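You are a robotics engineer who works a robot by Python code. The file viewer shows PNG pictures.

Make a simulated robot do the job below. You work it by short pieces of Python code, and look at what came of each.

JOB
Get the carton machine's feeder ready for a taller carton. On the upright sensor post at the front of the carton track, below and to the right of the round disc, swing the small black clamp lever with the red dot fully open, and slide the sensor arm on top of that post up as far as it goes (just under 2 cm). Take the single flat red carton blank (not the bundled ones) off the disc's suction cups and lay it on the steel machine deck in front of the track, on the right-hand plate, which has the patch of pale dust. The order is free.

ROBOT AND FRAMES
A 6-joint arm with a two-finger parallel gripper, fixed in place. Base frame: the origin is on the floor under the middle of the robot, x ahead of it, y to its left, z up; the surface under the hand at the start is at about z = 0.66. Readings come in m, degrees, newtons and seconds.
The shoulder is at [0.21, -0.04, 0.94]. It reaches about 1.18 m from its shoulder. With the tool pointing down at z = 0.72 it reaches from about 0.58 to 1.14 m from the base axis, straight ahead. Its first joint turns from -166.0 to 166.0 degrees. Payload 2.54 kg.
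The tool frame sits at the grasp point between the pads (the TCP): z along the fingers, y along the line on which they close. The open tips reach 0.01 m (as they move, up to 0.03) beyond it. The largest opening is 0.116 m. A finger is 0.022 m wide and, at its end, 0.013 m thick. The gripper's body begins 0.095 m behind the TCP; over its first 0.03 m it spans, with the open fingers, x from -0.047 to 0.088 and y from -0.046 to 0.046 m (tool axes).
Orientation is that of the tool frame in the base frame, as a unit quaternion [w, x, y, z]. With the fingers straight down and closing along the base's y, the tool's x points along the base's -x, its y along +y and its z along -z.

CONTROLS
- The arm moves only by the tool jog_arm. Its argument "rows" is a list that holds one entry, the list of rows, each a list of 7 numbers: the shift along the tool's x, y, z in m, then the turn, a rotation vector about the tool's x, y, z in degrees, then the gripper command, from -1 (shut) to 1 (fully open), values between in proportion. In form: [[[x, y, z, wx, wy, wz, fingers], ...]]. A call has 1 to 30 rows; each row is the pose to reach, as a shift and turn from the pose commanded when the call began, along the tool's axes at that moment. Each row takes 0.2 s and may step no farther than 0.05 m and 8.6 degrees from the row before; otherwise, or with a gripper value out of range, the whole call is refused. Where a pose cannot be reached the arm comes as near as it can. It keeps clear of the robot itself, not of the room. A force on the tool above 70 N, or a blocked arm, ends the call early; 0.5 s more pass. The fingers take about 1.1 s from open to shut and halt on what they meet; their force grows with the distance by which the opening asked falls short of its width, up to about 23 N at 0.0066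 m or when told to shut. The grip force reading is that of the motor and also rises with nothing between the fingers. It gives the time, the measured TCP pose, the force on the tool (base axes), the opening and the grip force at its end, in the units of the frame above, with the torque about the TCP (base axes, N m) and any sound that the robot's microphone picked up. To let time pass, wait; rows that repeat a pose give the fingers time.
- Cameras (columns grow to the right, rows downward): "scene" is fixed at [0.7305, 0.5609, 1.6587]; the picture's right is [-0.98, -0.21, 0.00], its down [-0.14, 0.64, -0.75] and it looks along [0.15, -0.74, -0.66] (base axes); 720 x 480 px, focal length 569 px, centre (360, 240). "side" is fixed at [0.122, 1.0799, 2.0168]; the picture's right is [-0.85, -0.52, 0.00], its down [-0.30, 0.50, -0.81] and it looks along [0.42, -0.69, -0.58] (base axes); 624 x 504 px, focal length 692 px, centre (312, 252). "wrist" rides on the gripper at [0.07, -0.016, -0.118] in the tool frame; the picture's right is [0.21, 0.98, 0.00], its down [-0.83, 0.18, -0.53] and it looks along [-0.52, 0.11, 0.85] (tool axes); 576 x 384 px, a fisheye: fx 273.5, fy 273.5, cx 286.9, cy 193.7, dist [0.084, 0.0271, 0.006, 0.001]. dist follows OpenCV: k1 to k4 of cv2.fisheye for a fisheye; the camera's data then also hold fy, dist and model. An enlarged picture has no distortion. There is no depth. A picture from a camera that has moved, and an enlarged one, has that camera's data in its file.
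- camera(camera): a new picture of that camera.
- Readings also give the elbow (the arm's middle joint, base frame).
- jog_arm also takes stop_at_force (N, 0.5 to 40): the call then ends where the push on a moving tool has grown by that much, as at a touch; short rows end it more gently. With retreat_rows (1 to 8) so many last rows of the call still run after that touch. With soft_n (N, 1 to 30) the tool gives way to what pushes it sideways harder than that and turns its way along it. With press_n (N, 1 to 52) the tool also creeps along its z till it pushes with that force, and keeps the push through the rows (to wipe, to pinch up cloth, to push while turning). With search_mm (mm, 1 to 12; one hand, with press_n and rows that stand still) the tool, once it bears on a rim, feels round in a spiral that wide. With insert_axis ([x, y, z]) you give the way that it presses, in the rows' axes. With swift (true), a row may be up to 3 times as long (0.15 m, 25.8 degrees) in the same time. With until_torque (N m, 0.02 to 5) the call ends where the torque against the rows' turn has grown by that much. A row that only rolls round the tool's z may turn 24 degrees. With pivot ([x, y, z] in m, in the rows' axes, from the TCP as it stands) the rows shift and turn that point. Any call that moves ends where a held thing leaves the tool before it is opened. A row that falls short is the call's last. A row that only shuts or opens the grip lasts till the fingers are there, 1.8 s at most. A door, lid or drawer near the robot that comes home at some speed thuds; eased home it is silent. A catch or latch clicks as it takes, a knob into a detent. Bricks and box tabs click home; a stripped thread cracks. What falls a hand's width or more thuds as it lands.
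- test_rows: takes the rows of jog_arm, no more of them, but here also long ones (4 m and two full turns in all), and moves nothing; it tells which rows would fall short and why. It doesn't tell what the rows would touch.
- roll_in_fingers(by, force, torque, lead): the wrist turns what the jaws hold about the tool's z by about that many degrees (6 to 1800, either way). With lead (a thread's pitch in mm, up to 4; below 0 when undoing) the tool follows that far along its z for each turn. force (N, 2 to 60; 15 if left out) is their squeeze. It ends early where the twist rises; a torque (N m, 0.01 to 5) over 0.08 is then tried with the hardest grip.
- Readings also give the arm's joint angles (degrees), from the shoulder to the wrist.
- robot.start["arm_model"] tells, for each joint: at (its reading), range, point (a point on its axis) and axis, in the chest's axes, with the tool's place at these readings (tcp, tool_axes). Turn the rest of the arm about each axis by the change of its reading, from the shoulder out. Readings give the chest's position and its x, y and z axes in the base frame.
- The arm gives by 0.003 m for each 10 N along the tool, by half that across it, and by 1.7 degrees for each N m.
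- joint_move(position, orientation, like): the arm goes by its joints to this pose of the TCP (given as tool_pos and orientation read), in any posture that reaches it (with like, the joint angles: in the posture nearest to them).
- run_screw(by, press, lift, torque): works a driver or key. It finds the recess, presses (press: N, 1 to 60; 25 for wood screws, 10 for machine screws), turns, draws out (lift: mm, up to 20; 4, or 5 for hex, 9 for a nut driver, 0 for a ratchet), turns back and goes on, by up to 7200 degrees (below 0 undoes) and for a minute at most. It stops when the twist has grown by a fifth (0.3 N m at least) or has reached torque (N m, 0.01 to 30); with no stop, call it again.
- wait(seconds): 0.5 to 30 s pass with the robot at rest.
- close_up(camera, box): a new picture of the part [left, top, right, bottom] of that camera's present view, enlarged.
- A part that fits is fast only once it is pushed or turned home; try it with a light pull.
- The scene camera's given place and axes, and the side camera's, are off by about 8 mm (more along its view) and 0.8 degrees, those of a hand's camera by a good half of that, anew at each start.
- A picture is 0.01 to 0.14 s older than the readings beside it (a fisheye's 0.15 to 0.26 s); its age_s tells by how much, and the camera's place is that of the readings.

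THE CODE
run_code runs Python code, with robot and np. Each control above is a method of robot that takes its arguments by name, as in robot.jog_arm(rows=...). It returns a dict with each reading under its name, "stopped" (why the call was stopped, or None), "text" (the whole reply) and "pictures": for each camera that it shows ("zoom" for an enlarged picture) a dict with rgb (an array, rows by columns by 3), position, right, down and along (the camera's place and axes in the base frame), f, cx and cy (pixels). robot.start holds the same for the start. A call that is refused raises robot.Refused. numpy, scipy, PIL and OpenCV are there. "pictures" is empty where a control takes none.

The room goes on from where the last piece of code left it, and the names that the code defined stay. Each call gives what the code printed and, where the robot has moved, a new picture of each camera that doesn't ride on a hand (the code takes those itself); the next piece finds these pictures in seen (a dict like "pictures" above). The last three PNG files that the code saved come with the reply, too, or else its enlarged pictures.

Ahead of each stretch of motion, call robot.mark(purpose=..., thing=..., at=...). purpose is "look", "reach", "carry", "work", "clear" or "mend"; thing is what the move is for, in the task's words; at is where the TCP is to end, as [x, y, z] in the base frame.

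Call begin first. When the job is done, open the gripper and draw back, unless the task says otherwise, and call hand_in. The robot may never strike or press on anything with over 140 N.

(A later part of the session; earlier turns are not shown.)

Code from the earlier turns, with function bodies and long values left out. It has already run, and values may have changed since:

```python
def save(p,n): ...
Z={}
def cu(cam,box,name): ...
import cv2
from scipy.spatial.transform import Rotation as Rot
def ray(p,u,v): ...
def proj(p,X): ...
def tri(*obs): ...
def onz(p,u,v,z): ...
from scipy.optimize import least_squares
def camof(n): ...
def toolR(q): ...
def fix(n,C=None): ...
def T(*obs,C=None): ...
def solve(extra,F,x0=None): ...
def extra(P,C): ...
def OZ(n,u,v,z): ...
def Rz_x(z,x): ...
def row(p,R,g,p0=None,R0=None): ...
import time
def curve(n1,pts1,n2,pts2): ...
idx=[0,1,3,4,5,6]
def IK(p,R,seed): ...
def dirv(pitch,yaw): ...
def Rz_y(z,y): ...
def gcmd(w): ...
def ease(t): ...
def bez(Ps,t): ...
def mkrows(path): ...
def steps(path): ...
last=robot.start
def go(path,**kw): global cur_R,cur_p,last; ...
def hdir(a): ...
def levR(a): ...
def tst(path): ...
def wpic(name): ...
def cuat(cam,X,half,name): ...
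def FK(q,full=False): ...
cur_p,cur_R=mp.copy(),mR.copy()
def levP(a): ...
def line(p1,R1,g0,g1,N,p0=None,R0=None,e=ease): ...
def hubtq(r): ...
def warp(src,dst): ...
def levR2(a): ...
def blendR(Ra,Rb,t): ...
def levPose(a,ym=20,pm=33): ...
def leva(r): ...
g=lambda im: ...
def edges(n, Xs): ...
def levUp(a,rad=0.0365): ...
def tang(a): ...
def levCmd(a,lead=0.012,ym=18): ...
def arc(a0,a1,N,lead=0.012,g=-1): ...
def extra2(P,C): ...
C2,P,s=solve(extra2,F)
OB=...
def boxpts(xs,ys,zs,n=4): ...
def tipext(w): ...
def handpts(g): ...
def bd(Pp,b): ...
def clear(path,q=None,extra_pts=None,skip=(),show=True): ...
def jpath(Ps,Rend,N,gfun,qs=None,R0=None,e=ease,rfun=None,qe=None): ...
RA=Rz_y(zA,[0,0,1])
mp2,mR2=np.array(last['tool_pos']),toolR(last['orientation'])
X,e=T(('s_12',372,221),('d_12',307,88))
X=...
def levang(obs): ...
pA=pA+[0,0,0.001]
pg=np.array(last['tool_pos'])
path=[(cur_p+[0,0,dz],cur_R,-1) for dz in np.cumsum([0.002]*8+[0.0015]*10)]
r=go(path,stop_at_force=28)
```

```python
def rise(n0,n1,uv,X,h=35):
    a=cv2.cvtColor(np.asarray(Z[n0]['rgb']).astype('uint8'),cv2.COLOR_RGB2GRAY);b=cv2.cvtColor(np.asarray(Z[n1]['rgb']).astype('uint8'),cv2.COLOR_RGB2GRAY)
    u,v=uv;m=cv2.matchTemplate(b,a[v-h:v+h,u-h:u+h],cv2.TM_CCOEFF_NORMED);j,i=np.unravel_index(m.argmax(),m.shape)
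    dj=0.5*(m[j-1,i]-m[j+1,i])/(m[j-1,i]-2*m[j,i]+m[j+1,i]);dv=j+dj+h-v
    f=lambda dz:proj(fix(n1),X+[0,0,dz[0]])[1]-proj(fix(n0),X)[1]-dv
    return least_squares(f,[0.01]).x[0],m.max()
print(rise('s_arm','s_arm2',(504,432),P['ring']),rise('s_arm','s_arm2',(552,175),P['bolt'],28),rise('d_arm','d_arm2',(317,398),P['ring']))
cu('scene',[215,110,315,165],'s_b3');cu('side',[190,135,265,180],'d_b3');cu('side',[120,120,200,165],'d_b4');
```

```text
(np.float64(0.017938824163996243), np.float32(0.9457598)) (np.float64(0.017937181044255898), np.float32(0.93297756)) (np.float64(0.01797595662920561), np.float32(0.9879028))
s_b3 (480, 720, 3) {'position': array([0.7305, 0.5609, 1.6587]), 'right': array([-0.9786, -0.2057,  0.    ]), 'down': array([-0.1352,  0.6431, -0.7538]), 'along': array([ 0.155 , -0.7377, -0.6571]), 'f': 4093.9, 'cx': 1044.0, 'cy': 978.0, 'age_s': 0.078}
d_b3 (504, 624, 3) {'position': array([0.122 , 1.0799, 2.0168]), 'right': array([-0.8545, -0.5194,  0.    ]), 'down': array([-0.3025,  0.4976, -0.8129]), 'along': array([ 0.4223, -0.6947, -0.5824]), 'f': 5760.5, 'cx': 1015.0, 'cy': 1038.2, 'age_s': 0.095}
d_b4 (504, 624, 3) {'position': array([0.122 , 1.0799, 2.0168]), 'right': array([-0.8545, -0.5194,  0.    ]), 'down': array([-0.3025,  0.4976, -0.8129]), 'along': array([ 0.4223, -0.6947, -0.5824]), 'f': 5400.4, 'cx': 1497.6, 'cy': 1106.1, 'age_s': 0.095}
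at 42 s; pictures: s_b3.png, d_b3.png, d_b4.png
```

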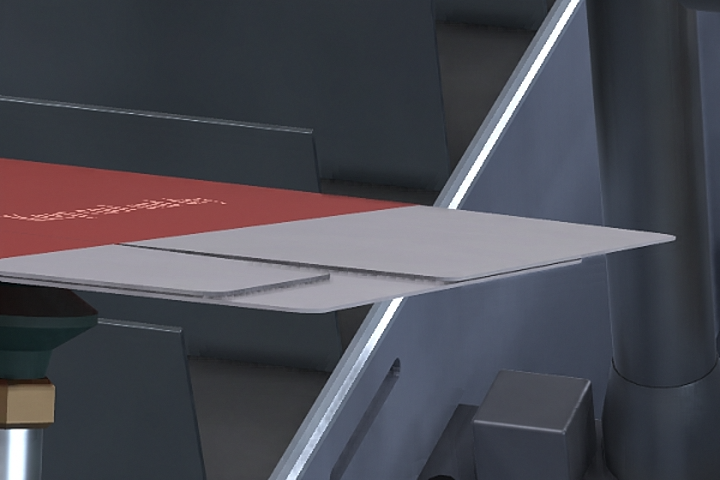

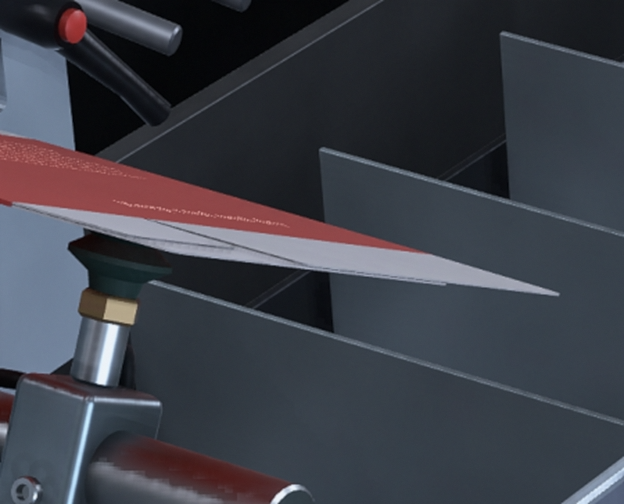

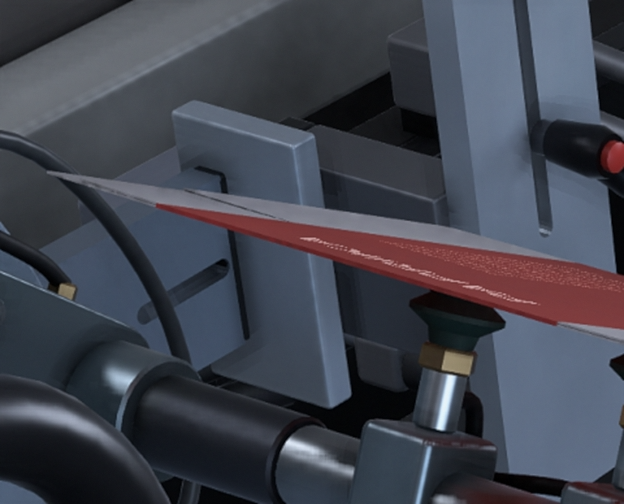

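```python
for k in ('plate','nut','bar','cable'):
    OB[k][2]=[OB[k][2][0]+0.018,OB[k][2][1]+0.018]
OB['post'][2][1]=1.03;OB['wheel']=[[.765,1.06],[-.27,-.15],[1.22,1.42]];OB['post3'][2][1]=1.01
OB['blank']=[[.89,1.10],[.03,.186],[1.33,1.416]]
ba,bb,bc=P['blred_a'],P['blred_b'],P['blred_c']
eu=ba-bb;Wb=np.linalg.norm(eu);eu/=Wb;ex=bc-ba;ex/=np.linalg.norm(ex);nb=np.cross(ex,eu);nb/=np.linalg.norm(nb)
print(Wb,eu,ex,nb,np.degrees(np.arctan2(eu[2],eu[1])))
print('far corner',*T(('s_bl2',0,193),('d_b4',48,172)),'tip',*T(('s_b3',677,238),('d_b3',560,294)))
eu=np.array([0,eu[1],eu[2]]);eu/=np.linalg.norm(eu);nb=np.cross([1,0,0],eu)
edge=(ba+bb)/2;edge[0]=0.891;edge=edge-0.0008*nb
RB=Rz_y([1,0,0],-nb);pB=edge+[0.023-0.029,0,0];preB=pB-[0.055,0,0]
print(RB,pB,IK(pB,RB,[-18,10,0,80,-90,18,28]))
qB=IK(preB,RB,[-18,10,0,80,-90,18,28]);print(qB)
z0=cur_R[:,2]
p1=[(cur_p,cur_R,gcmd(.03))]+[(cur_p-z0*d_,cur_R,gcmd(.03)) for d_ in (0.008,0.026)]
s0=p1[-1][0]
p2=jpath([s0,s0-0.10*z0,[0.76,-0.04,1.17],[0.72,0.10,1.37],preB],RB,27,lambda s_:gcmd(0.03),R0=cur_R,qe=qB,e=lambda t:0.3*t+0.7*ease(t),rfun=lambda s_:np.clip((s_-0.05)/0.95,0,1))
print(steps(p1+p2),tst(p1+p2));q=clear(p1+p2)
cu('scene',[555,215,600,290],'s_disp');
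```

```text
0.16787585996242974 [0.0081 0.8842 0.467 ] [1.     0.0094 0.003 ] [ 0.0018 -0.4671  0.8842] 27.843098398926593
far corner [1.1049 0.1788 1.4092] [0.0001 0.0001] tip [0.8907 0.0321 1.3331] [0.0001 0.0001]
[[ 0.     -0.      1.    ]
 [-0.8842  0.4671  0.    ]
 [-0.4671 -0.8842  0.    ]] [0.885  0.1107 1.3745] [-19.1974  -5.0344   0.      91.2635 -90.0137  19.1891  27.8572]
[-21.7629 -11.7554   0.      90.1581 -90.0119  21.7546  27.8554]
(np.float64(0.029375037943075732), np.float64(9.32514140894035)) every row is in reach
1 [ 0.873 -0.04   1.045] [ 19.  21. 139.  86.  64.   1.] [('bar', 0.001), ('cable', 0.007), ('plate', 0.011)]
2 [ 0.867 -0.045  1.045] [ 20.  20. 139.  86.  65.   1.] [('bar', 0.001), ('plate', 0.011), ('cable', 0.013)]
3 [ 0.854 -0.058  1.046] [ 22.  19. 139.  86.  67.   1.] [('bar', 0.002), ('plate', 0.011), ('nut', 0.023)]
4 [ 0.851 -0.062  1.047] [ 22.  19. 139.  86.  67.   1.] [('bar', 0.003), ('plate', 0.012), ('nut', 0.024)]
5 [ 0.845 -0.066  1.048] [ 23.  18. 139.  86.  67.   1.] [('bar', 0.006), ('plate', 0.013), ('nut', 0.025)]
6 [ 0.839 -0.071  1.05 ] [ 24.  17. 138.  85.  67.   1.] [('bar', 0.01), ('plate', 0.012), ('nut', 0.025)]
7 [ 0.832 -0.075  1.053] [ 24.  13. 135.  79.  65.   2.] [('bar', 0.014), ('plate', 0.016), ('nut', 0.028)]
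8 [ 0.824 -0.079  1.059] [ 23.   9. 131.  73.  64.   3.] [('bar', 0.017), ('plate', 0.021), ('nut', 0.033)]
9 [ 0.817 -0.08   1.066] [ 23.   5. 126.  66.  62.   4.] [('bar', 0.021), ('plate', 0.026), ('nut', 0.039)]
10 [ 0.809 -0.08   1.075] [ 21.   1. 121.  59.  60.   5.] [('bar', 0.024), ('plate', 0.03), ('wheel', 0.039)]
11 [ 0.801 -0.077  1.088] [ 19.  -2. 115.  51.  58.   6.] [('wheel', 0.022), ('bar', 0.028), ('plate', 0.035)]
12 [ 0.793 -0.072  1.102] [ 17.  -5. 110.  43.  56.   8.] [('wheel', 0.028), ('bar', 0.033), ('plate', 0.044)]
13 [ 0.786 -0.064  1.12 ] [ 13.  -8. 104.  34.  54.   9.] [('wheel', 0.034), ('bar', 0.043), ('cable', 0.049)]
14 [ 0.779 -0.053  1.139] [ 10. -10. 100.  26.  51.  10.] [('wheel', 0.036), ('bar', 0.058), ('cable', 0.058)]
15 [ 0.773 -0.041  1.161] [  5. -12.  95.  16.  49.  12.] [('wheel', 0.047), ('cable', 0.073), ('bar', 0.076)]
16 [ 0.768 -0.027  1.184] [  1. -14.  92.   7.  47.  13.] [('wheel', 0.068), ('cable', 0.091), ('bar', 0.099)]
17 [ 0.765 -0.011  1.208] [ -4. -15.  89.  -2.  44.  15.] [('wheel', 0.093), ('cable', 0.113), ('bar', 0.124)]
18 [0.762 0.005 1.232] [ -8. -16.  86. -11.  42.  16.] [('wheel', 0.119), ('cable', 0.137), ('blank', 0.145)]
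19 [0.761 0.022 1.256] [-12. -17.  85. -20.  40.  17.] [('blank', 0.13), ('wheel', 0.134), ('shaft', 0.136)]
20 [0.762 0.038 1.279] [-16. -18.  84. -29.  37.  19.] [('blank', 0.11), ('shaft', 0.121), ('wheel', 0.149)]
21 [0.764 0.053 1.3  ] [-18. -18.  83. -38.  35.  20.] [('blank', 0.095), ('shaft', 0.109), ('cups', 0.152)]
22 [0.768 0.066 1.318] [-21. -18.  83. -46.  33.  21.] [('blank', 0.087), ('shaft', 0.101), ('cups', 0.147)]
23 [0.774 0.078 1.334] [-22. -18.  84. -54.  31.  22.] [('blank', 0.081), ('shaft', 0.093), ('cups', 0.139)]
24 [0.781 0.088 1.348] [-23. -17.  84. -61.  29.  24.] [('blank', 0.074), ('shaft', 0.085), ('cups', 0.131)]
25 [0.789 0.096 1.358] [-23. -16.  85. -68.  27.  25.] [('blank', 0.067), ('shaft', 0.077), ('cups', 0.122)]
26 [0.798 0.102 1.365] [-23. -15.  86. -74.  26.  25.] [('blank', 0.059), ('shaft', 0.069), ('cups', 0.115)]
27 [0.808 0.106 1.37 ] [-23. -14.  87. -79.  24.  26.] [('blank', 0.05), ('shaft', 0.06), ('cups', 0.107)]
28 [0.816 0.108 1.373] [-23. -13.  89. -84.  23.  27.] [('blank', 0.042), ('shaft', 0.051), ('cups', 0.099)]
29 [0.824 0.11  1.374] [-22. -12.  89. -87.  22.  27.] [('blank', 0.035), ('shaft', 0.043), ('cups', 0.091)]
30 [0.83  0.111 1.374] [-22. -12.  90. -90.  22.  28.] [('blank', 0.03), ('shaft', 0.037), ('cups', 0.085)]
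s_disp (480, 720, 3) {'position': array([0.7305, 0.5609, 1.6587]), 'right': array([-0.9786, -0.2057,  0.    ]), 'down': array([-0.1352,  0.6431, -0.7538]), 'along': array([ 0.155 , -0.7377, -0.6571]), 'f': 3639.1, 'cx': -1032.0, 'cy': 160.0, 'age_s': 0.078}
at 42 s; pictures: scene, side, s_disp.png
```

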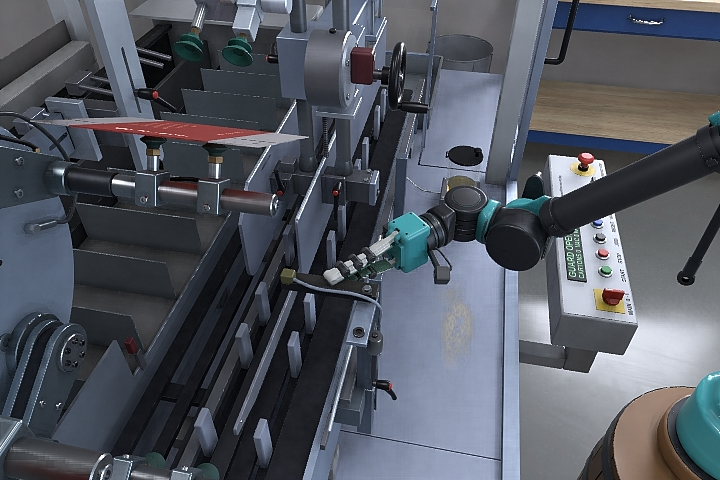

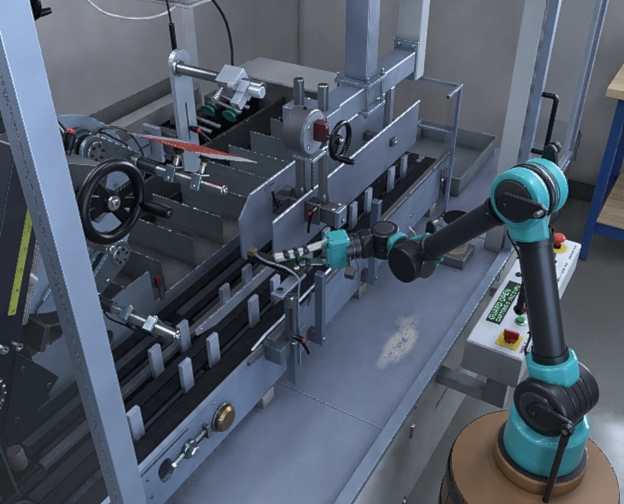

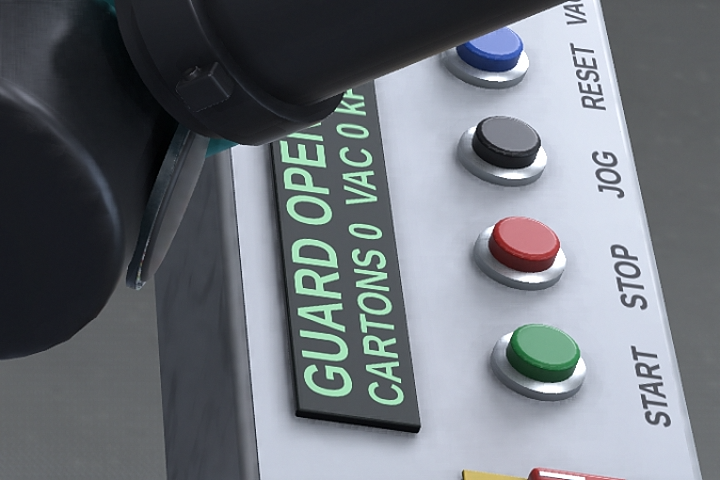

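```python
p2=jpath([s0,s0-0.13*z0,[0.71,-0.01,1.10],[0.73,0.10,1.36],preB],RB,30,lambda s_:gcmd(0.03-0.006*s_),R0=cur_R,qe=qB,e=lambda t:0.45*t+0.55*ease(t),rfun=lambda s_:np.clip((s_-0.06)/0.94,0,1)**1.12)
print(steps(p1+p2));q=clear(p2[2:22:2])
robot.mark(purpose='clear',thing='sensor arm',at=[float(x) for x in s0])
r=go(p1)
print(tst(p2))
cu('scene',[275,268,395,348],'s_arm3');print(rise('s_arm','s_arm3',(504,432),P['ring']))
```

```text
(np.float64(0.02577429185645818), np.float64(8.31401515034515))
1 [ 0.833 -0.075  1.049] [ 24.  17. 140.  86.  67.   1.] [('plate', 0.014), ('bar', 0.014), ('nut', 0.026)]
2 [ 0.815 -0.083  1.054] [ 25.  11. 135.  79.  65.   2.] [('bar', 0.022), ('plate', 0.024), ('nut', 0.036)]
3 [ 0.796 -0.085  1.063] [ 24.   3. 128.  68.  62.   4.] [('bar', 0.024), ('plate', 0.03), ('nut', 0.044)]
4 [ 0.778 -0.078  1.078] [ 22.  -4. 118.  56.  59.   6.] [('bar', 0.028), ('plate', 0.038), ('cable', 0.044)]
5 [ 0.763 -0.063  1.1  ] [ 16. -10. 109.  42.  56.   8.] [('cable', 0.043), ('bar', 0.044), ('plate', 0.054)]
6 [ 0.751 -0.04   1.13 ] [  9. -14. 100.  27.  52.  10.] [('cable', 0.058), ('bar', 0.065), ('wheel', 0.067)]
7 [ 0.745 -0.013  1.168] [  1. -16.  93.  11.  48.  13.] [('cable', 0.084), ('wheel', 0.088), ('bar', 0.095)]
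8 [0.744 0.016 1.209] [ -8. -18.  88.  -6.  43.  15.] [('cable', 0.119), ('wheel', 0.128), ('bar', 0.134)]
9 [0.749 0.043 1.252] [-15. -19.  85. -22.  39.  18.] [('blank', 0.138), ('shaft', 0.14), ('wheel', 0.158)]
10 [0.759 0.067 1.292] [-20. -18.  84. -38.  35.  20.] [('blank', 0.102), ('shaft', 0.112), ('cups', 0.157)]
time_s: 43.9
tool_pos: [0.8533, -0.0599, 1.0473]
orientation: [0.258, 0.283, 0.678, 0.627]
ft_force: [0.3, 0.3, 0.2]
wrist_torque: [0.03, 0.04, 0.0]
gripper_width: 0.0301
finger_force: 0.2
joint angles: [22.3, 18.7, 0.0, 137.9, 85.1, 67.5, 2.2]
elbow: [0.3416, -0.0929, 1.3623]
joints allow a turn about the tool's z of: [170.0, -170.0]
chest position: [0.2103, 0.0002, 0.9394]
chest axes: [[1.0, 0.0002, -0.0008], [-0.0002, 1.0, 0.0008], [0.0008, -0.0008, 1.0]]
every row is in reach
s_arm3 (480, 720, 3) {'position': array([0.7305, 0.5609, 1.6587]), 'right': array([-0.9786, -0.2057,  0.    ]), 'down': array([-0.1352,  0.6431, -0.7538]), 'along': array([ 0.155 , -0.7377, -0.6571]), 'f': 3411.6, 'cx': 510.0, 'cy': -168.0, 'age_s': 0.095}
(np.float64(0.017935015099683378), np.float32(0.94309634))
at 44 s; pictures: scene, side, s_arm3.png
```

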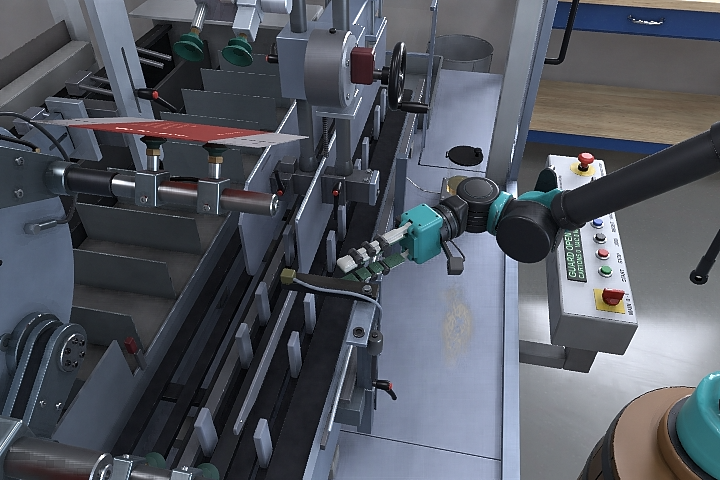

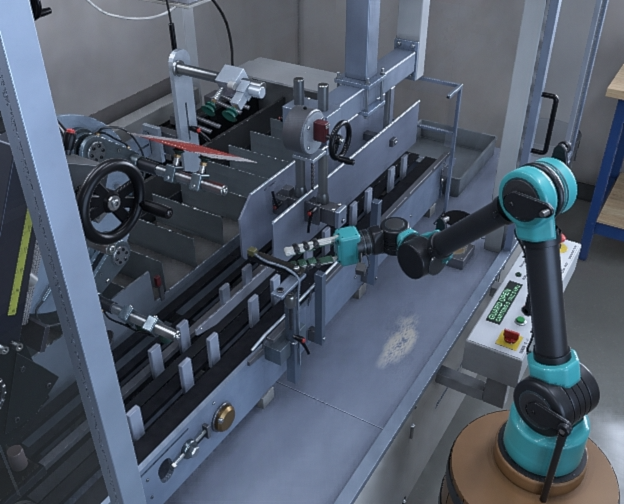

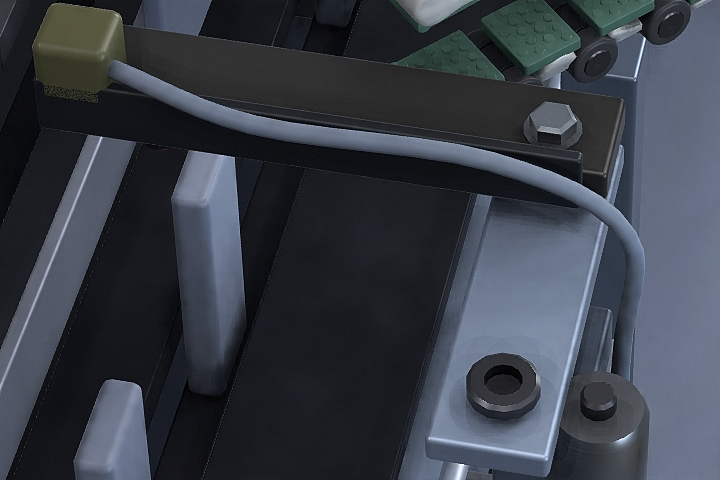

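```python
robot.mark(purpose='reach',thing='flat red carton blank',at=[float(x) for x in pB])
r=go(p2)
wpic('w_17f');cuat('scene',[0.88,0.11,1.37],55,'s_15');cuat('wrist',[0.90,0.11,1.375],80,'w_17');
```

```text
time_s: 50.7
tool_pos: [0.8348, 0.1115, 1.3758]
orientation: [0.599, -0.367, 0.612, -0.361]
ft_force: [0.2, -0.2, -0.9]
wrist_torque: [0.04, 0.01, -0.01]
gripper_width: 0.0244
finger_force: 0.2
joint angles: [-21.8, -11.2, 0.0, 89.3, -87.1, 21.9, 25.2]
elbow: [0.1294, -0.0737, 1.3775]
joints allow a turn about the tool's z of: [140.0, -190.0]
chest position: [0.2102, 0.0008, 0.9395]
chest axes: [[1.0, 0.0, -0.0007], [0.0, 1.0, 0.0], [0.0007, 0.0, 1.0]]
at 51 s; pictures: scene, side, w_17f.png, s_15.png, w_17.png
```

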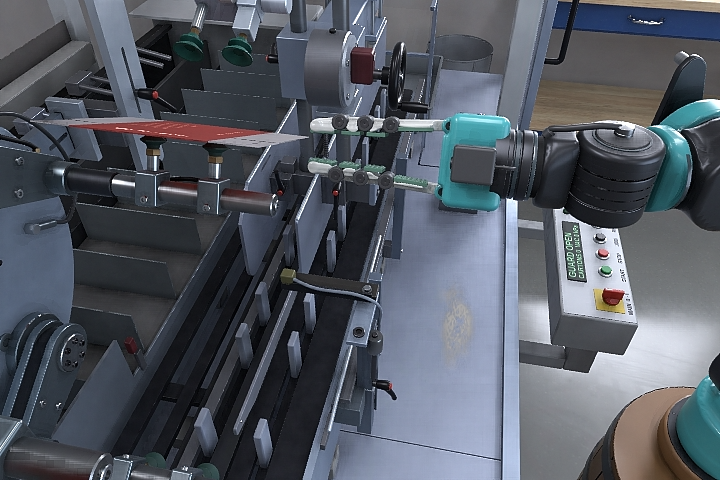

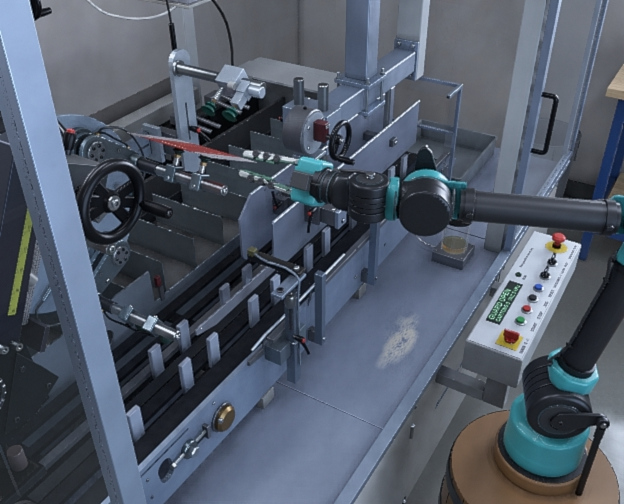

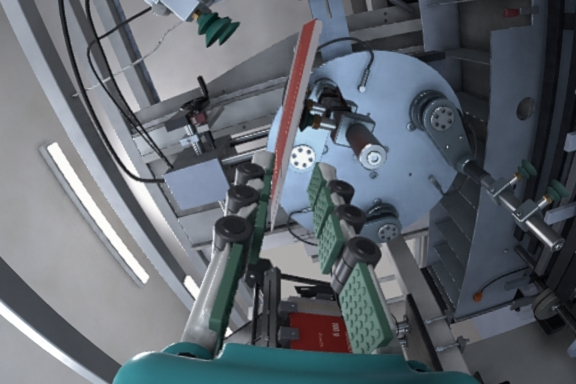

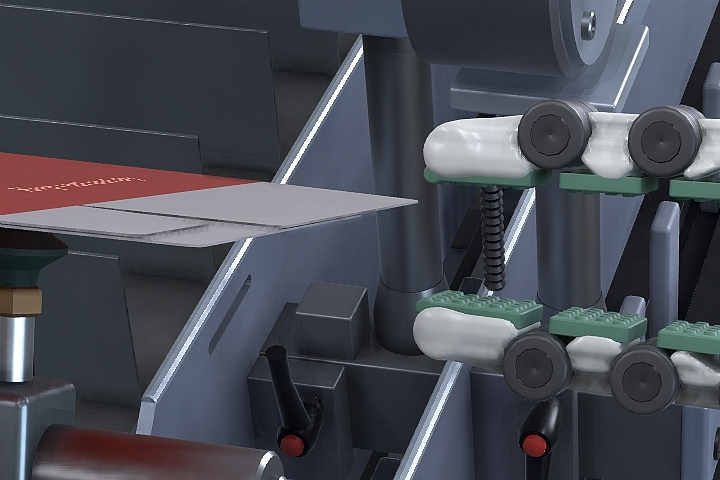

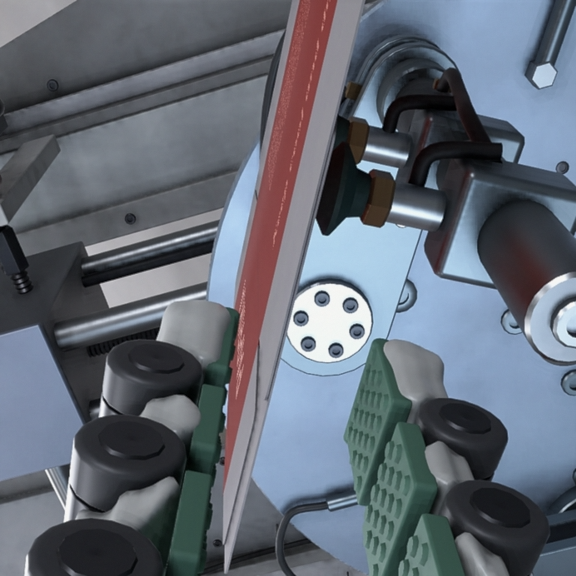

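```python
mp3,mR3=np.array(last['tool_pos']),toolR(last['orientation'])
loc=lambda X: mR3.T@(np.array(X)-mp3)
cuat('wrist',[0.891,0.032,1.333],25,'w_18');
cR=np.array([0.8907,0.0321,1.3331]);cL=np.array([0.892,0.1845,1.4140])
for nm,X in (('cR',cR),('cL',cL),('uptip',mp3+mR3@[.011,-.0122,.03]),('lowtip',mp3+mR3@[.011,.0122,.03])): print(nm,loc(X),proj(fix('w_17'),X),proj(fix('w_18'),X),proj(fix('s_15'),X))
for X in (mp3+mR3@[-.011,-.0122,.03],mp3+mR3@[-.011,.0122,.03]): print(proj(fix('s_15'),X))
X,e=T(('s_15',213,246),('w_17',224,573));print('near-left',X,e,loc(X))
cuat('side',[0.88,0.11,1.37],32,'d_15');
print('edge mid',loc(edge))
```

```text
cR [ 0.0895 -0.0005  0.0569] [ 414.1043 -165.0951] [280.4821 308.6116] [419.1347 201.3266]
cL [-0.083  -0.0004  0.0563] [220.0622 609.4752] [-174.5416 2124.9592] [177.082  244.6357]
uptip [ 0.011  -0.0122  0.03  ] [244.6012 315.9659] [-116.9985 1436.6873] [443.7117 176.2452]
lowtip [0.011  0.0122 0.03  ] [373.4648 342.4782] [ 185.1836 1498.8581] [436.8034 285.7414]
[417.0284 180.0749]
[410.1382 293.8097]
near-left [0.8898 0.1722 1.4079] [0.0012 0.0012] [-0.0693 -0.0007  0.0542]
edge mid [ 0.0007 -0.0001  0.0562]
at 51 s; pictures: w_18.png, d_15.png
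```

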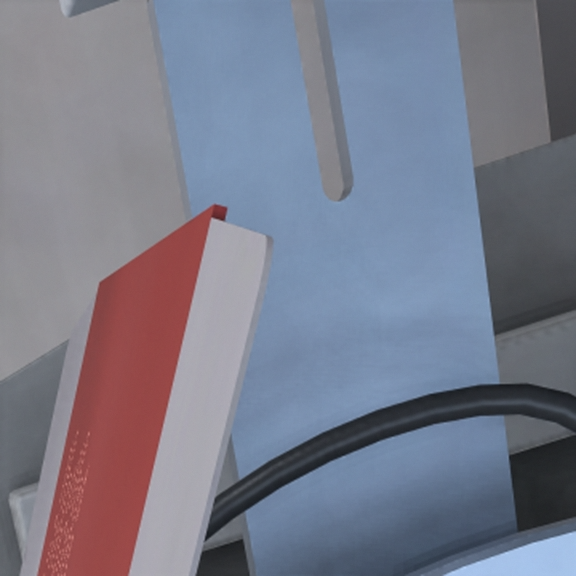

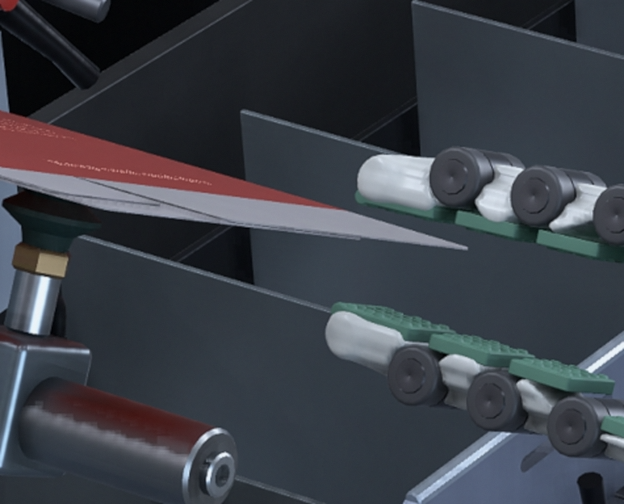

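```python
cur_p,cur_R=mp3.copy(),mR3.copy()
pG=mp3+mR3@[0,-0.0005,0.0492]
path=line(pG,mR3,gcmd(.024),gcmd(.015),7)+[(pG,mR3,-1)]
r=go(path)
cuat('scene',[0.93,0.11,1.37],60,'s_16');cuat('wrist',[0.92,0.11,1.375],80,'w_19');
```

```text
time_s: 53.0
tool_pos: [0.8843, 0.11, 1.3771]
orientation: [0.599, -0.368, 0.612, -0.362]
ft_force: [0.1, 0.1, 1.0]
wrist_torque: [0.01, -0.07, 0.0]
gripper_width: 0.001
finger_force: 19.0
joint angles: [-19.4, -5.3, 0.0, 90.2, -86.4, 19.5, 24.4]
elbow: [0.1698, -0.0528, 1.3832]
joints allow a turn about the tool's z of: [140.0, -190.0]
chest position: [0.2103, 0.0008, 0.9395]
chest axes: [[1.0, 0.0, -0.0007], [0.0, 1.0, 0.0], [0.0007, 0.0, 1.0]]
at 53 s; pictures: scene, side, s_16.png, w_19.png
```

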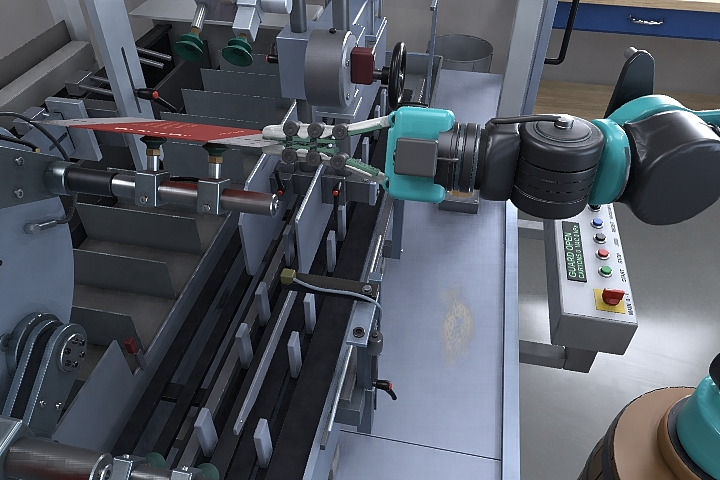

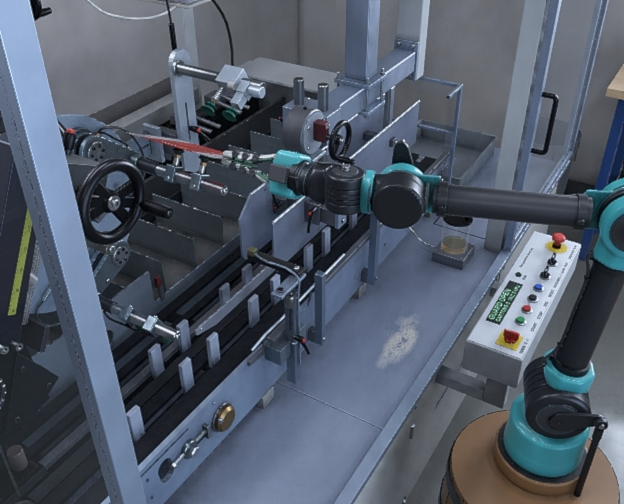

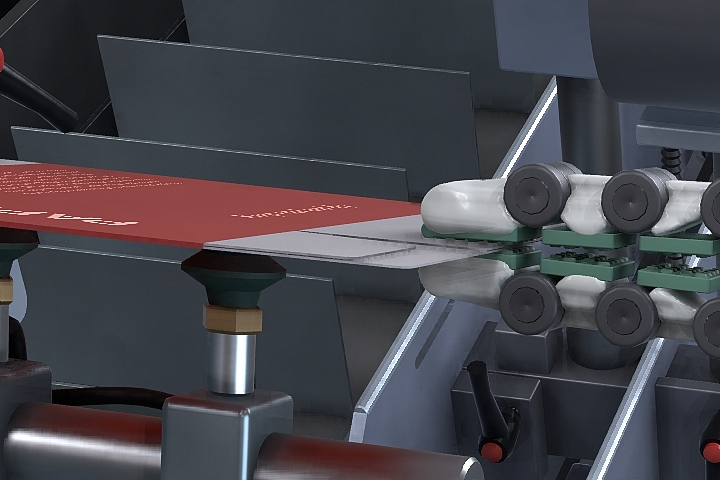

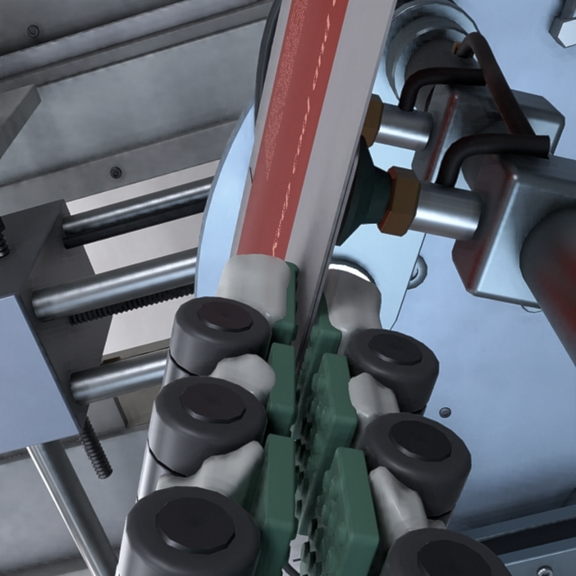

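```python
pL=cur_p+0.028*nb+[-0.01,0,0]
path=[(cur_p+nb*a+np.array([-b,0,0]),cur_R,-1) for a,b in ((.002,0),(.006,0),(.011,.0005),(.016,.002),(.021,.004),(.025,.007),(.028,.011))]
robot.mark(purpose='carry',thing='flat red carton blank',at=[0.71,-0.29,0.77])
r=go(path,stop_at_force=15)
cuat('scene',[0.98,0.10,1.39],85,'s_17');cuat('wrist',[0.93,0.10,1.40],110,'w_20');
```

```text
time_s: 54.8
tool_pos: [0.8729, 0.0983, 1.3997]
orientation: [0.598, -0.369, 0.613, -0.361]
ft_force: [-0.1, -0.8, -0.7]
wrist_torque: [0.01, 0.01, -0.01]
gripper_width: 0.001
finger_force: 18.8
joint angles: [-18.3, -7.2, 0.0, 86.3, -85.7, 18.4, 23.8]
elbow: [0.1553, -0.0573, 1.3804]
joints allow a turn about the tool's z of: [150.0, -190.0]
chest position: [0.2102, 0.0008, 0.9395]
chest axes: [[1.0, 0.0, -0.0007], [0.0, 1.0, 0.0], [0.0007, 0.0, 1.0]]
at 55 s; pictures: scene, side, s_17.png, w_20.png
```

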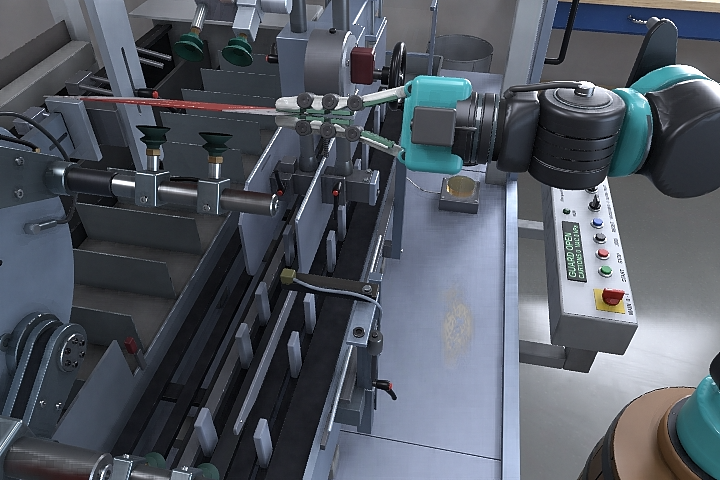

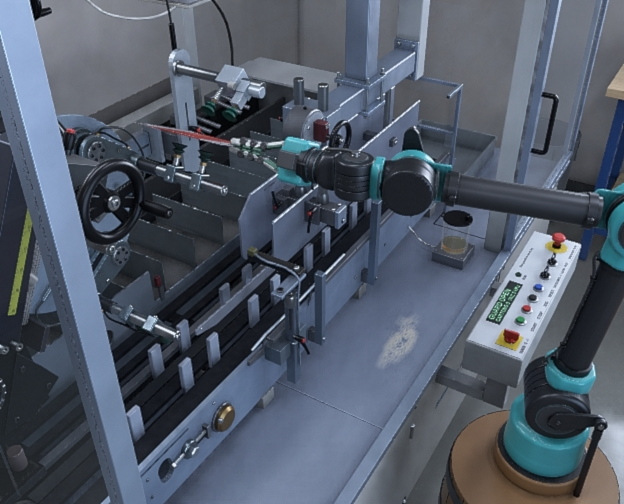

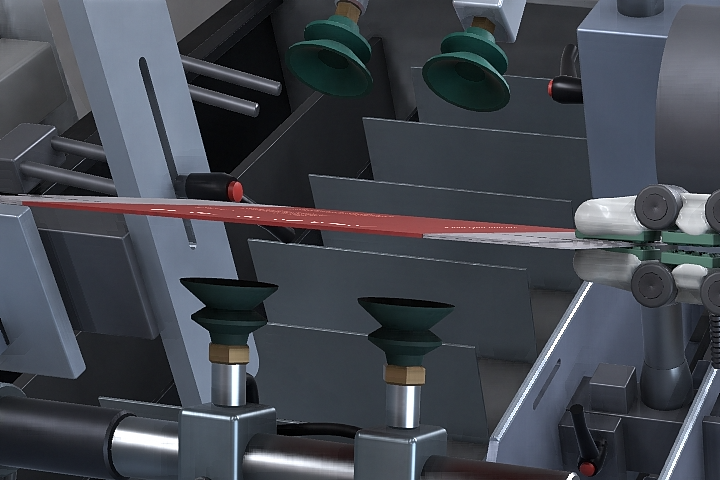

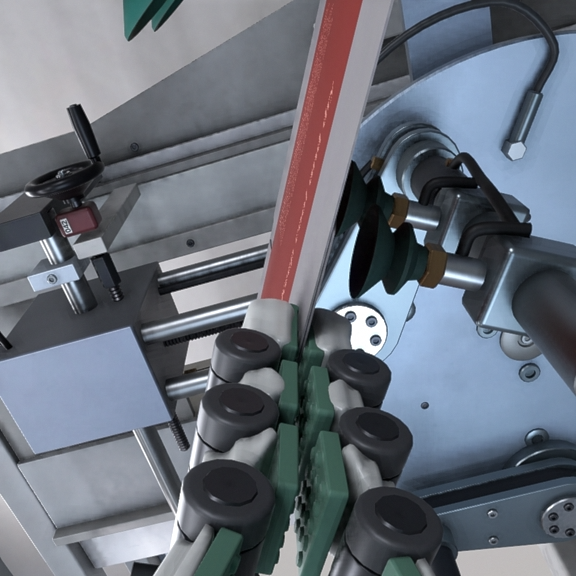

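```python
print('upper cups',T(('s_17',330,75),('d_bl',347,20))[0],T(('s_17',467,85),('d_bl',427,40))[0])
OB.pop('blank',None)
OB['upcups']=[[.96,1.12],[-.16,-.03],[1.41,1.60]]
OB['upright']=[[1.14,1.3],[-.3,.6],[.9,1.7]]
blk=np.array([[x,0,z] for x in np.linspace(-.083,.09,6) for z in np.linspace(.007,.222,7)])
HP=np.vstack([handpts(-1)[::3],blk])
BX=np.array(list(OB.values()));KN=list(OB)
def dists(q):
    p,R,J=FK(q,True);Pp=HP@R.T+p
    C_=np.array([J[3],J[4],(J[3]+J[2])/2,J[2]]+[J[1]+(J[2]-J[1])*t for t in (.3,.6)]);rr=np.r_[np.zeros(len(Pp)),[.06,.045,.06,.10,.05,.05]]
    A=np.vstack([Pp,C_])[:,None,:];d=np.maximum(BX[None,:,:,0]-A,A-BX[None,:,:,1])
    sd=np.linalg.norm(np.maximum(d,0),axis=2)+np.minimum(d.max(2),0)
    return (sd-rr[:,None]).min(0),p,R
TH=34.;XL=0.708;YF=-0.455;LF=0.221
def layR(th): return Rz_x(dirv(th,-90),[-1,0,0])
pT=np.array([XL,YF,0.66])-LF*dirv(TH,-90);pH=pT+[0,0,0.03]
qs=IK(cur_p,cur_R,last['joint angles']);qH=IK(pH,layR(TH),[5,20,0,160,-56,95,0]);print(pT,qs,qH,IK(pT,layR(TH),qH))
want=np.array([{'deck':0.028,'lip':0.03,'cups':0.022,'shaft':0.05}.get(k,0.06) for k in KN])
SS=np.linspace(0,1,26)
def curveq(x):
    Cp=[qs]+[np.insert(c,2,0) for c in x.reshape(-1,6)]+[qH];return [bez(Cp,s_) for s_ in SS]
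def resid(x):
    Q=curveq(x);D=[dists(q) for q in Q];r=[]
    for s_,(d,_,_),q in zip(SS,D,Q):
        r+=list(np.maximum(want-d,0)*60*min(1,s_*8,(1-s_)*8))+[max(0,-26-q[1])*.2,max(0,q[3]-163)*.2,max(0,q[3]-q[1]-148)*.2,max(0,14-q[5])*.2]
    Pq=np.array([d[1] for d in D]);Qa=np.array(Q)
    r+=list(np.diff(Pq,axis=0).ravel()*8)+list(np.diff(Qa,axis=0).ravel()*0.04)+list(np.diff(Qa,2,axis=0).ravel()*0.1)
    return np.array(r)
x0=np.array([[-25,-30,90,-70,25,20],[-30,-28,105,-55,65,10],[-15,-15,135,-55,95,0],[0,10,145,-55,95,0.]]).ravel()
t0=time.time();so=least_squares(resid,x0,max_nfev=25,diff_step=1e-4);print(time.time()-t0,so.cost)
for q in curveq(so.x):
    d,p,R=dists(q);o=np.argsort(d)[:3];print(np.round(p,3),np.round(q[idx]),[(KN[k],round(float(d[k]),3)) for k in o])
```

```text
upper cups [1.0325 0.0035 1.4058] [0.9728 0.0099 1.4101]
[ 0.708  -0.2718  0.7836] [-18.2256  -6.9249   0.      86.6162 -86.3519  18.3783  24.5128] [  3.2992  32.8458   0.     156.7213 -55.956   87.256   -1.846 ] [  3.2991  37.1835   0.     161.0155 -55.956   87.2561  -1.8459]
19.211440324783325 1.7922843762362666
[0.873 0.098 1.4  ] [-18.  -7.  87. -86.  18.  25.] [('cups', 0.018), ('upright', 0.044), ('shaft', 0.053)]
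[0.846 0.071 1.381] [-18. -10.  88. -83.  24.  28.] [('cups', 0.021), ('shaft', 0.059), ('upright', 0.065)]
[0.817 0.053 1.356] [-20. -14.  90. -81.  29.  30.] [('cups', 0.02), ('shaft', 0.065), ('upcups', 0.085)]
[0.788 0.04  1.328] [-21. -17.  92. -80.  34.  32.] [('cups', 0.021), ('shaft', 0.057), ('wheel', 0.076)]
[0.76  0.03  1.298] [-23. -20.  94. -78.  39.  33.] [('cups', 0.045), ('wheel', 0.059), ('shaft', 0.063)]
[0.734 0.021 1.266] [-25. -22.  97. -77.  44.  33.] [('guide', 0.06), ('wheel', 0.062), ('cups', 0.072)]
[0.71  0.012 1.235] [-27. -24. 100. -76.  49.  33.] [('guide', 0.061), ('wheel', 0.076), ('cups', 0.104)]
[0.689 0.001 1.204] [-28. -25. 103. -75.  53.  32.] [('guide', 0.067), ('wheel', 0.087), ('block', 0.093)]
[ 0.671 -0.011  1.174] [-29. -26. 106. -74.  58.  31.] [('guide', 0.064), ('block', 0.081), ('bar', 0.093)]
[ 0.655 -0.024  1.146] [-30. -26. 109. -73.  61.  30.] [('guide', 0.059), ('block', 0.085), ('bar', 0.085)]
[ 0.641 -0.037  1.119] [-30. -26. 113. -71.  65.  28.] [('guide', 0.074), ('bar', 0.076), ('cable', 0.084)]
[ 0.63  -0.052  1.095] [-29. -24. 116. -70.  68.  26.] [('bar', 0.073), ('post2', 0.077), ('plate', 0.082)]
[ 0.621 -0.067  1.072] [-28. -23. 119. -68.  72.  24.] [('post2', 0.067), ('block', 0.073), ('bar', 0.085)]
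[ 0.615 -0.081  1.05 ] [-26. -21. 122. -66.  74.  22.] [('block', 0.06), ('post2', 0.06), ('lugs', 0.086)]
[ 0.61  -0.096  1.031] [-24. -18. 126. -64.  77.  20.] [('block', 0.06), ('post2', 0.065), ('track', 0.069)]
[ 0.608 -0.112  1.012] [-22. -14. 129. -63.  79.  18.] [('track', 0.061), ('block', 0.081), ('post2', 0.082)]
[ 0.608 -0.127  0.994] [-19. -11. 132. -61.  81.  16.] [('track', 0.069), ('post2', 0.099), ('block', 0.107)]
[ 0.61  -0.142  0.977] [-16.  -7. 135. -59.  83.  14.] [('track', 0.08), ('panel', 0.093), ('post2', 0.112)]
[ 0.615 -0.158  0.959] [-13.  -2. 139. -58.  85.  12.] [('panel', 0.081), ('track', 0.089), ('post2', 0.119)]
[ 0.621 -0.175  0.941] [-10.   3. 142. -57.  86.   9.] [('panel', 0.073), ('track', 0.096), ('post3', 0.116)]
[ 0.63  -0.192  0.922] [ -7.   8. 145. -56.  88.   8.] [('panel', 0.073), ('track', 0.1), ('lip', 0.102)]
[ 0.64  -0.209  0.902] [ -5.  13. 148. -56.  88.   6.] [('panel', 0.075), ('lip', 0.084), ('post3', 0.091)]
[ 0.653 -0.226  0.881] [ -2.  18. 151. -56.  89.   4.] [('lip', 0.066), ('post3', 0.079), ('panel', 0.085)]
[ 0.668 -0.243  0.859] [  0.  23. 153. -56.  89.   2.] [('lip', 0.046), ('post3', 0.067), ('deck', 0.069)]
[ 0.686 -0.258  0.837] [  2.  28. 155. -56.  88.   0.] [('lip', 0.032), ('deck', 0.049), ('post3', 0.053)]
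[ 0.708 -0.272  0.814] [  3.  33. 157. -56.  87.  -2.] [('deck', 0.027), ('post3', 0.034), ('lip', 0.04)]
at 55 s; pictures: none, as the robot has not moved
```

```python
OB['upcups']=[[.952,1.052],[-.06,.026],[1.388,1.60]]
OB['cups']=[[.947,1.052],[.092,.13],[1.295,1.372]]
OB['cupblk']=[[.947,1.052],[.11,.165],[1.295,1.345]]
OB['cuprim']=[[.947,1.052],[.11,.128],[1.36,1.381]]
OB['upright']=[[1.13,1.3],[-.3,.6],[.9,1.7]]
BX=np.array(list(OB.values()));KN=list(OB)
blk=np.array([[x,0,z] for x in np.linspace(-.083,.09,9) for z in np.linspace(.007,.222,8)]);HP=np.vstack([handpts(-1)[::5],blk])
want=np.array([{'deck':0.028,'lip':0.03,'cups':0.02,'cuprim':0.02,'cupblk':0.03,'upcups':0.03,'shaft':0.045,'upright':0.03}.get(k,0.06) for k in KN])
SS=np.linspace(0,1,34)
x1=so.x.copy();x1[:6]=[-24,-32,88,-86,26,25]
so=least_squares(resid,x1,max_nfev=30,diff_step=1e-4);print(so.cost)
for q in curveq(so.x):
    d,p,R=dists(q);o=np.argsort(d)[:3];print(np.round(p,3),np.round(q[idx]),[(KN[k],round(float(d[k]),3)) for k in o])
```

```text
1.5385823364685973
[0.873 0.098 1.4  ] [-18.  -7.  87. -86.  18.  25.] [('cuprim', 0.021), ('cups', 0.021), ('upcups', 0.025)]
[0.839 0.095 1.398] [-20. -11.  86. -87.  21.  27.] [('cups', 0.021), ('cuprim', 0.022), ('upcups', 0.027)]
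[0.813 0.091 1.393] [-22. -14.  86. -87.  25.  29.] [('cups', 0.02), ('cuprim', 0.022), ('upcups', 0.027)]
[0.792 0.086 1.385] [-24. -16.  87. -87.  30.  31.] [('cups', 0.02), ('cuprim', 0.023), ('upcups', 0.028)]
[0.775 0.081 1.376] [-26. -18.  87. -86.  35.  33.] [('cups', 0.021), ('cuprim', 0.025), ('upcups', 0.029)]
[0.76  0.075 1.364] [-28. -19.  88. -85.  40.  34.] [('cups', 0.021), ('cuprim', 0.025), ('upcups', 0.031)]
[0.747 0.07  1.35 ] [-30. -20.  89. -84.  44.  35.] [('cups', 0.019), ('cuprim', 0.028), ('upcups', 0.034)]
[0.735 0.064 1.333] [-31. -20.  90. -83.  49.  35.] [('cups', 0.028), ('upcups', 0.037), ('cuprim', 0.046)]
[0.723 0.058 1.315] [-33. -21.  92. -81.  54.  36.] [('upcups', 0.048), ('cups', 0.048), ('shaft', 0.06)]
[0.712 0.051 1.295] [-34. -21.  94. -80.  58.  35.] [('wheel', 0.058), ('cups', 0.068), ('shaft', 0.073)]
[0.701 0.044 1.273] [-35. -21.  96. -78.  61.  35.] [('wheel', 0.06), ('cups', 0.088), ('shaft', 0.09)]
[0.69  0.036 1.25 ] [-35. -21.  98. -77.  64.  34.] [('wheel', 0.069), ('guide', 0.099), ('shaft', 0.11)]
[0.68  0.027 1.226] [-36. -22. 101. -76.  67.  32.] [('wheel', 0.077), ('guide', 0.094), ('block', 0.113)]
[0.67  0.016 1.202] [-35. -22. 103. -75.  69.  31.] [('guide', 0.084), ('wheel', 0.086), ('block', 0.102)]
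[0.66  0.005 1.178] [-35. -22. 106. -74.  71.  29.] [('guide', 0.071), ('wheel', 0.095), ('bar', 0.098)]
[ 0.651 -0.008  1.154] [-35. -22. 109. -73.  73.  27.] [('guide', 0.069), ('bar', 0.086), ('cable', 0.092)]
[ 0.643 -0.021  1.13 ] [-34. -21. 113. -72.  74.  25.] [('bar', 0.075), ('guide', 0.079), ('cable', 0.08)]
[ 0.635 -0.035  1.108] [-32. -21. 116. -71.  75.  22.] [('bar', 0.067), ('cable', 0.078), ('plate', 0.08)]
[ 0.627 -0.05   1.086] [-31. -20. 119. -70.  76.  20.] [('bar', 0.072), ('post2', 0.076), ('plate', 0.078)]
[ 0.621 -0.066  1.067] [-29. -19. 122. -69.  77.  18.] [('post2', 0.065), ('block', 0.069), ('lugs', 0.087)]
[ 0.615 -0.081  1.048] [-27. -17. 125. -68.  78.  16.] [('block', 0.059), ('post2', 0.06), ('track', 0.086)]
[ 0.611 -0.096  1.031] [-25. -15. 129. -68.  79.  14.] [('block', 0.059), ('post2', 0.065), ('track', 0.07)]
[ 0.608 -0.111  1.015] [-23. -13. 132. -66.  80.  12.] [('track', 0.063), ('block', 0.075), ('post2', 0.079)]
[ 0.606 -0.126  1.   ] [-21. -10. 135. -65.  82.  10.] [('track', 0.065), ('post2', 0.094), ('block', 0.095)]
[ 0.608 -0.139  0.985] [-18.  -7. 137. -64.  83.   9.] [('track', 0.073), ('panel', 0.107), ('post2', 0.107)]
[ 0.611 -0.153  0.971] [-16.  -3. 140. -63.  84.   7.] [('track', 0.082), ('panel', 0.095), ('post2', 0.115)]
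[ 0.617 -0.166  0.955] [-13.   1. 143. -62.  86.   6.] [('panel', 0.086), ('track', 0.088), ('post2', 0.118)]
[ 0.626 -0.179  0.938] [-11.   6. 145. -60.  87.   5.] [('panel', 0.08), ('track', 0.093), ('post3', 0.107)]
[ 0.637 -0.193  0.92 ] [ -8.  10. 147. -59.  89.   4.] [('panel', 0.079), ('track', 0.095), ('post3', 0.096)]
[ 0.649 -0.206  0.899] [ -6.  15. 149. -58.  90.   3.] [('panel', 0.084), ('post3', 0.084), ('lip', 0.092)]
[ 0.663 -0.221  0.877] [ -3.  20. 151. -57.  90.   3.] [('lip', 0.069), ('post3', 0.073), ('knob', 0.088)]
[ 0.678 -0.237  0.855] [ -1.  25. 153. -56.  90.   1.] [('lip', 0.046), ('post3', 0.061), ('deck', 0.068)]
[ 0.693 -0.254  0.833] [  1.  29. 155. -56.  89.   0.] [('lip', 0.032), ('deck', 0.045), ('post3', 0.049)]
[ 0.708 -0.272  0.814] [  3.  33. 157. -56.  87.  -2.] [('deck', 0.027), ('post3', 0.034), ('lip', 0.04)]
at 55 s; pictures: none, as the robot has not moved
```

```python
for z in (0.65,0.66,0.67):
    print(z,[np.round(OZ(*o,z)[:2],4) for o in (('w_lev',163,0),('w_lev',93,278),('w1',10,80),('w1',170,70),('w8',10,108),('w8',150,86),('s_post',440,473),('d_deck',200,371))])
Cp=[qs]+[np.insert(c,2,0) for c in so.x.reshape(-1,6)]+[qH]
sd=np.linspace(0,1,300);PR=[FK(bez(Cp,s_)) for s_ in sd]
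dl=np.r_[0,np.cumsum([np.hypot(np.linalg.norm(b[0]-a[0]),0.25*Rot.from_matrix(a[1].T@b[1]).magnitude()) for a,b in zip(PR[:-1],PR[1:])])]
path=[]
for i in range(1,31):
    t=i/30;s_=np.interp((0.15*t+0.85*ease(t))*dl[-1],dl,sd);path.append((*FK(bez(Cp,s_)),-1))
print(steps(path));tt=tst(path);print(tt)
if tt.startswith('every row'):
    robot.mark(purpose='carry',thing='flat red carton blank',at=[float(x) for x in pT])
    r=go(path)
    cuat('scene',[0.70,-0.36,0.72],85,'s_18');cuat('side',[0.70,-0.36,0.72],70,'d_18');wpic('w_21');
```

```text
0.65 [array([ 0.6952, -0.0019]), array([ 0.8368, -0.0016]), array([ 0.6571, -0.0043]), array([ 0.851 , -0.0048]), array([ 0.6898, -0.0035]), array([ 0.8427, -0.0028]), array([ 0.7772, -0.0113]), array([ 0.7422, -0.0104])]
0.66 [array([ 0.6964, -0.0031]), array([ 0.8358, -0.0028]), array([ 0.6552, -0.0019]), array([ 0.8429, -0.0023]), array([ 0.6882, -0.0007]), array([ 0.836 , -0.0001]), array([ 0.7767, -0.0057]), array([ 0.7376, -0.0025])]
0.67 [array([ 0.6976, -0.0043]), array([ 0.8349, -0.004 ]), array([0.6533, 0.0006]), array([0.8348, 0.0002]), array([0.6867, 0.002 ]), array([0.8292, 0.0026]), array([ 0.7762, -0.0001]), array([0.7331, 0.0055])]
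(np.float64(0.041456685842375704), np.float64(6.027298141002264))
every row is in reach
time_s: 61.4
tool_pos: [0.7096, -0.2752, 0.8149]
orientation: [0.002, -0.001, 0.882, -0.471]
ft_force: [0.5, -0.4, 0.2]
wrist_torque: [0.04, 0.0, 0.02]
gripper_width: 0.001
finger_force: 18.6
joint angles: [3.6, 32.9, 0.0, 156.5, -56.2, 86.7, -2.0]
elbow: [0.4493, -0.0569, 1.3126]
joints allow a turn about the tool's z of: [170.0, -170.0]
chest position: [0.2104, 0.0004, 0.9394]
chest axes: [[1.0, 0.0, -0.0009], [0.0, 1.0, 0.0004], [0.0009, -0.0004, 1.0]]
at 61 s; pictures: scene, side, s_18.png, d_18.png, w_21.png
```

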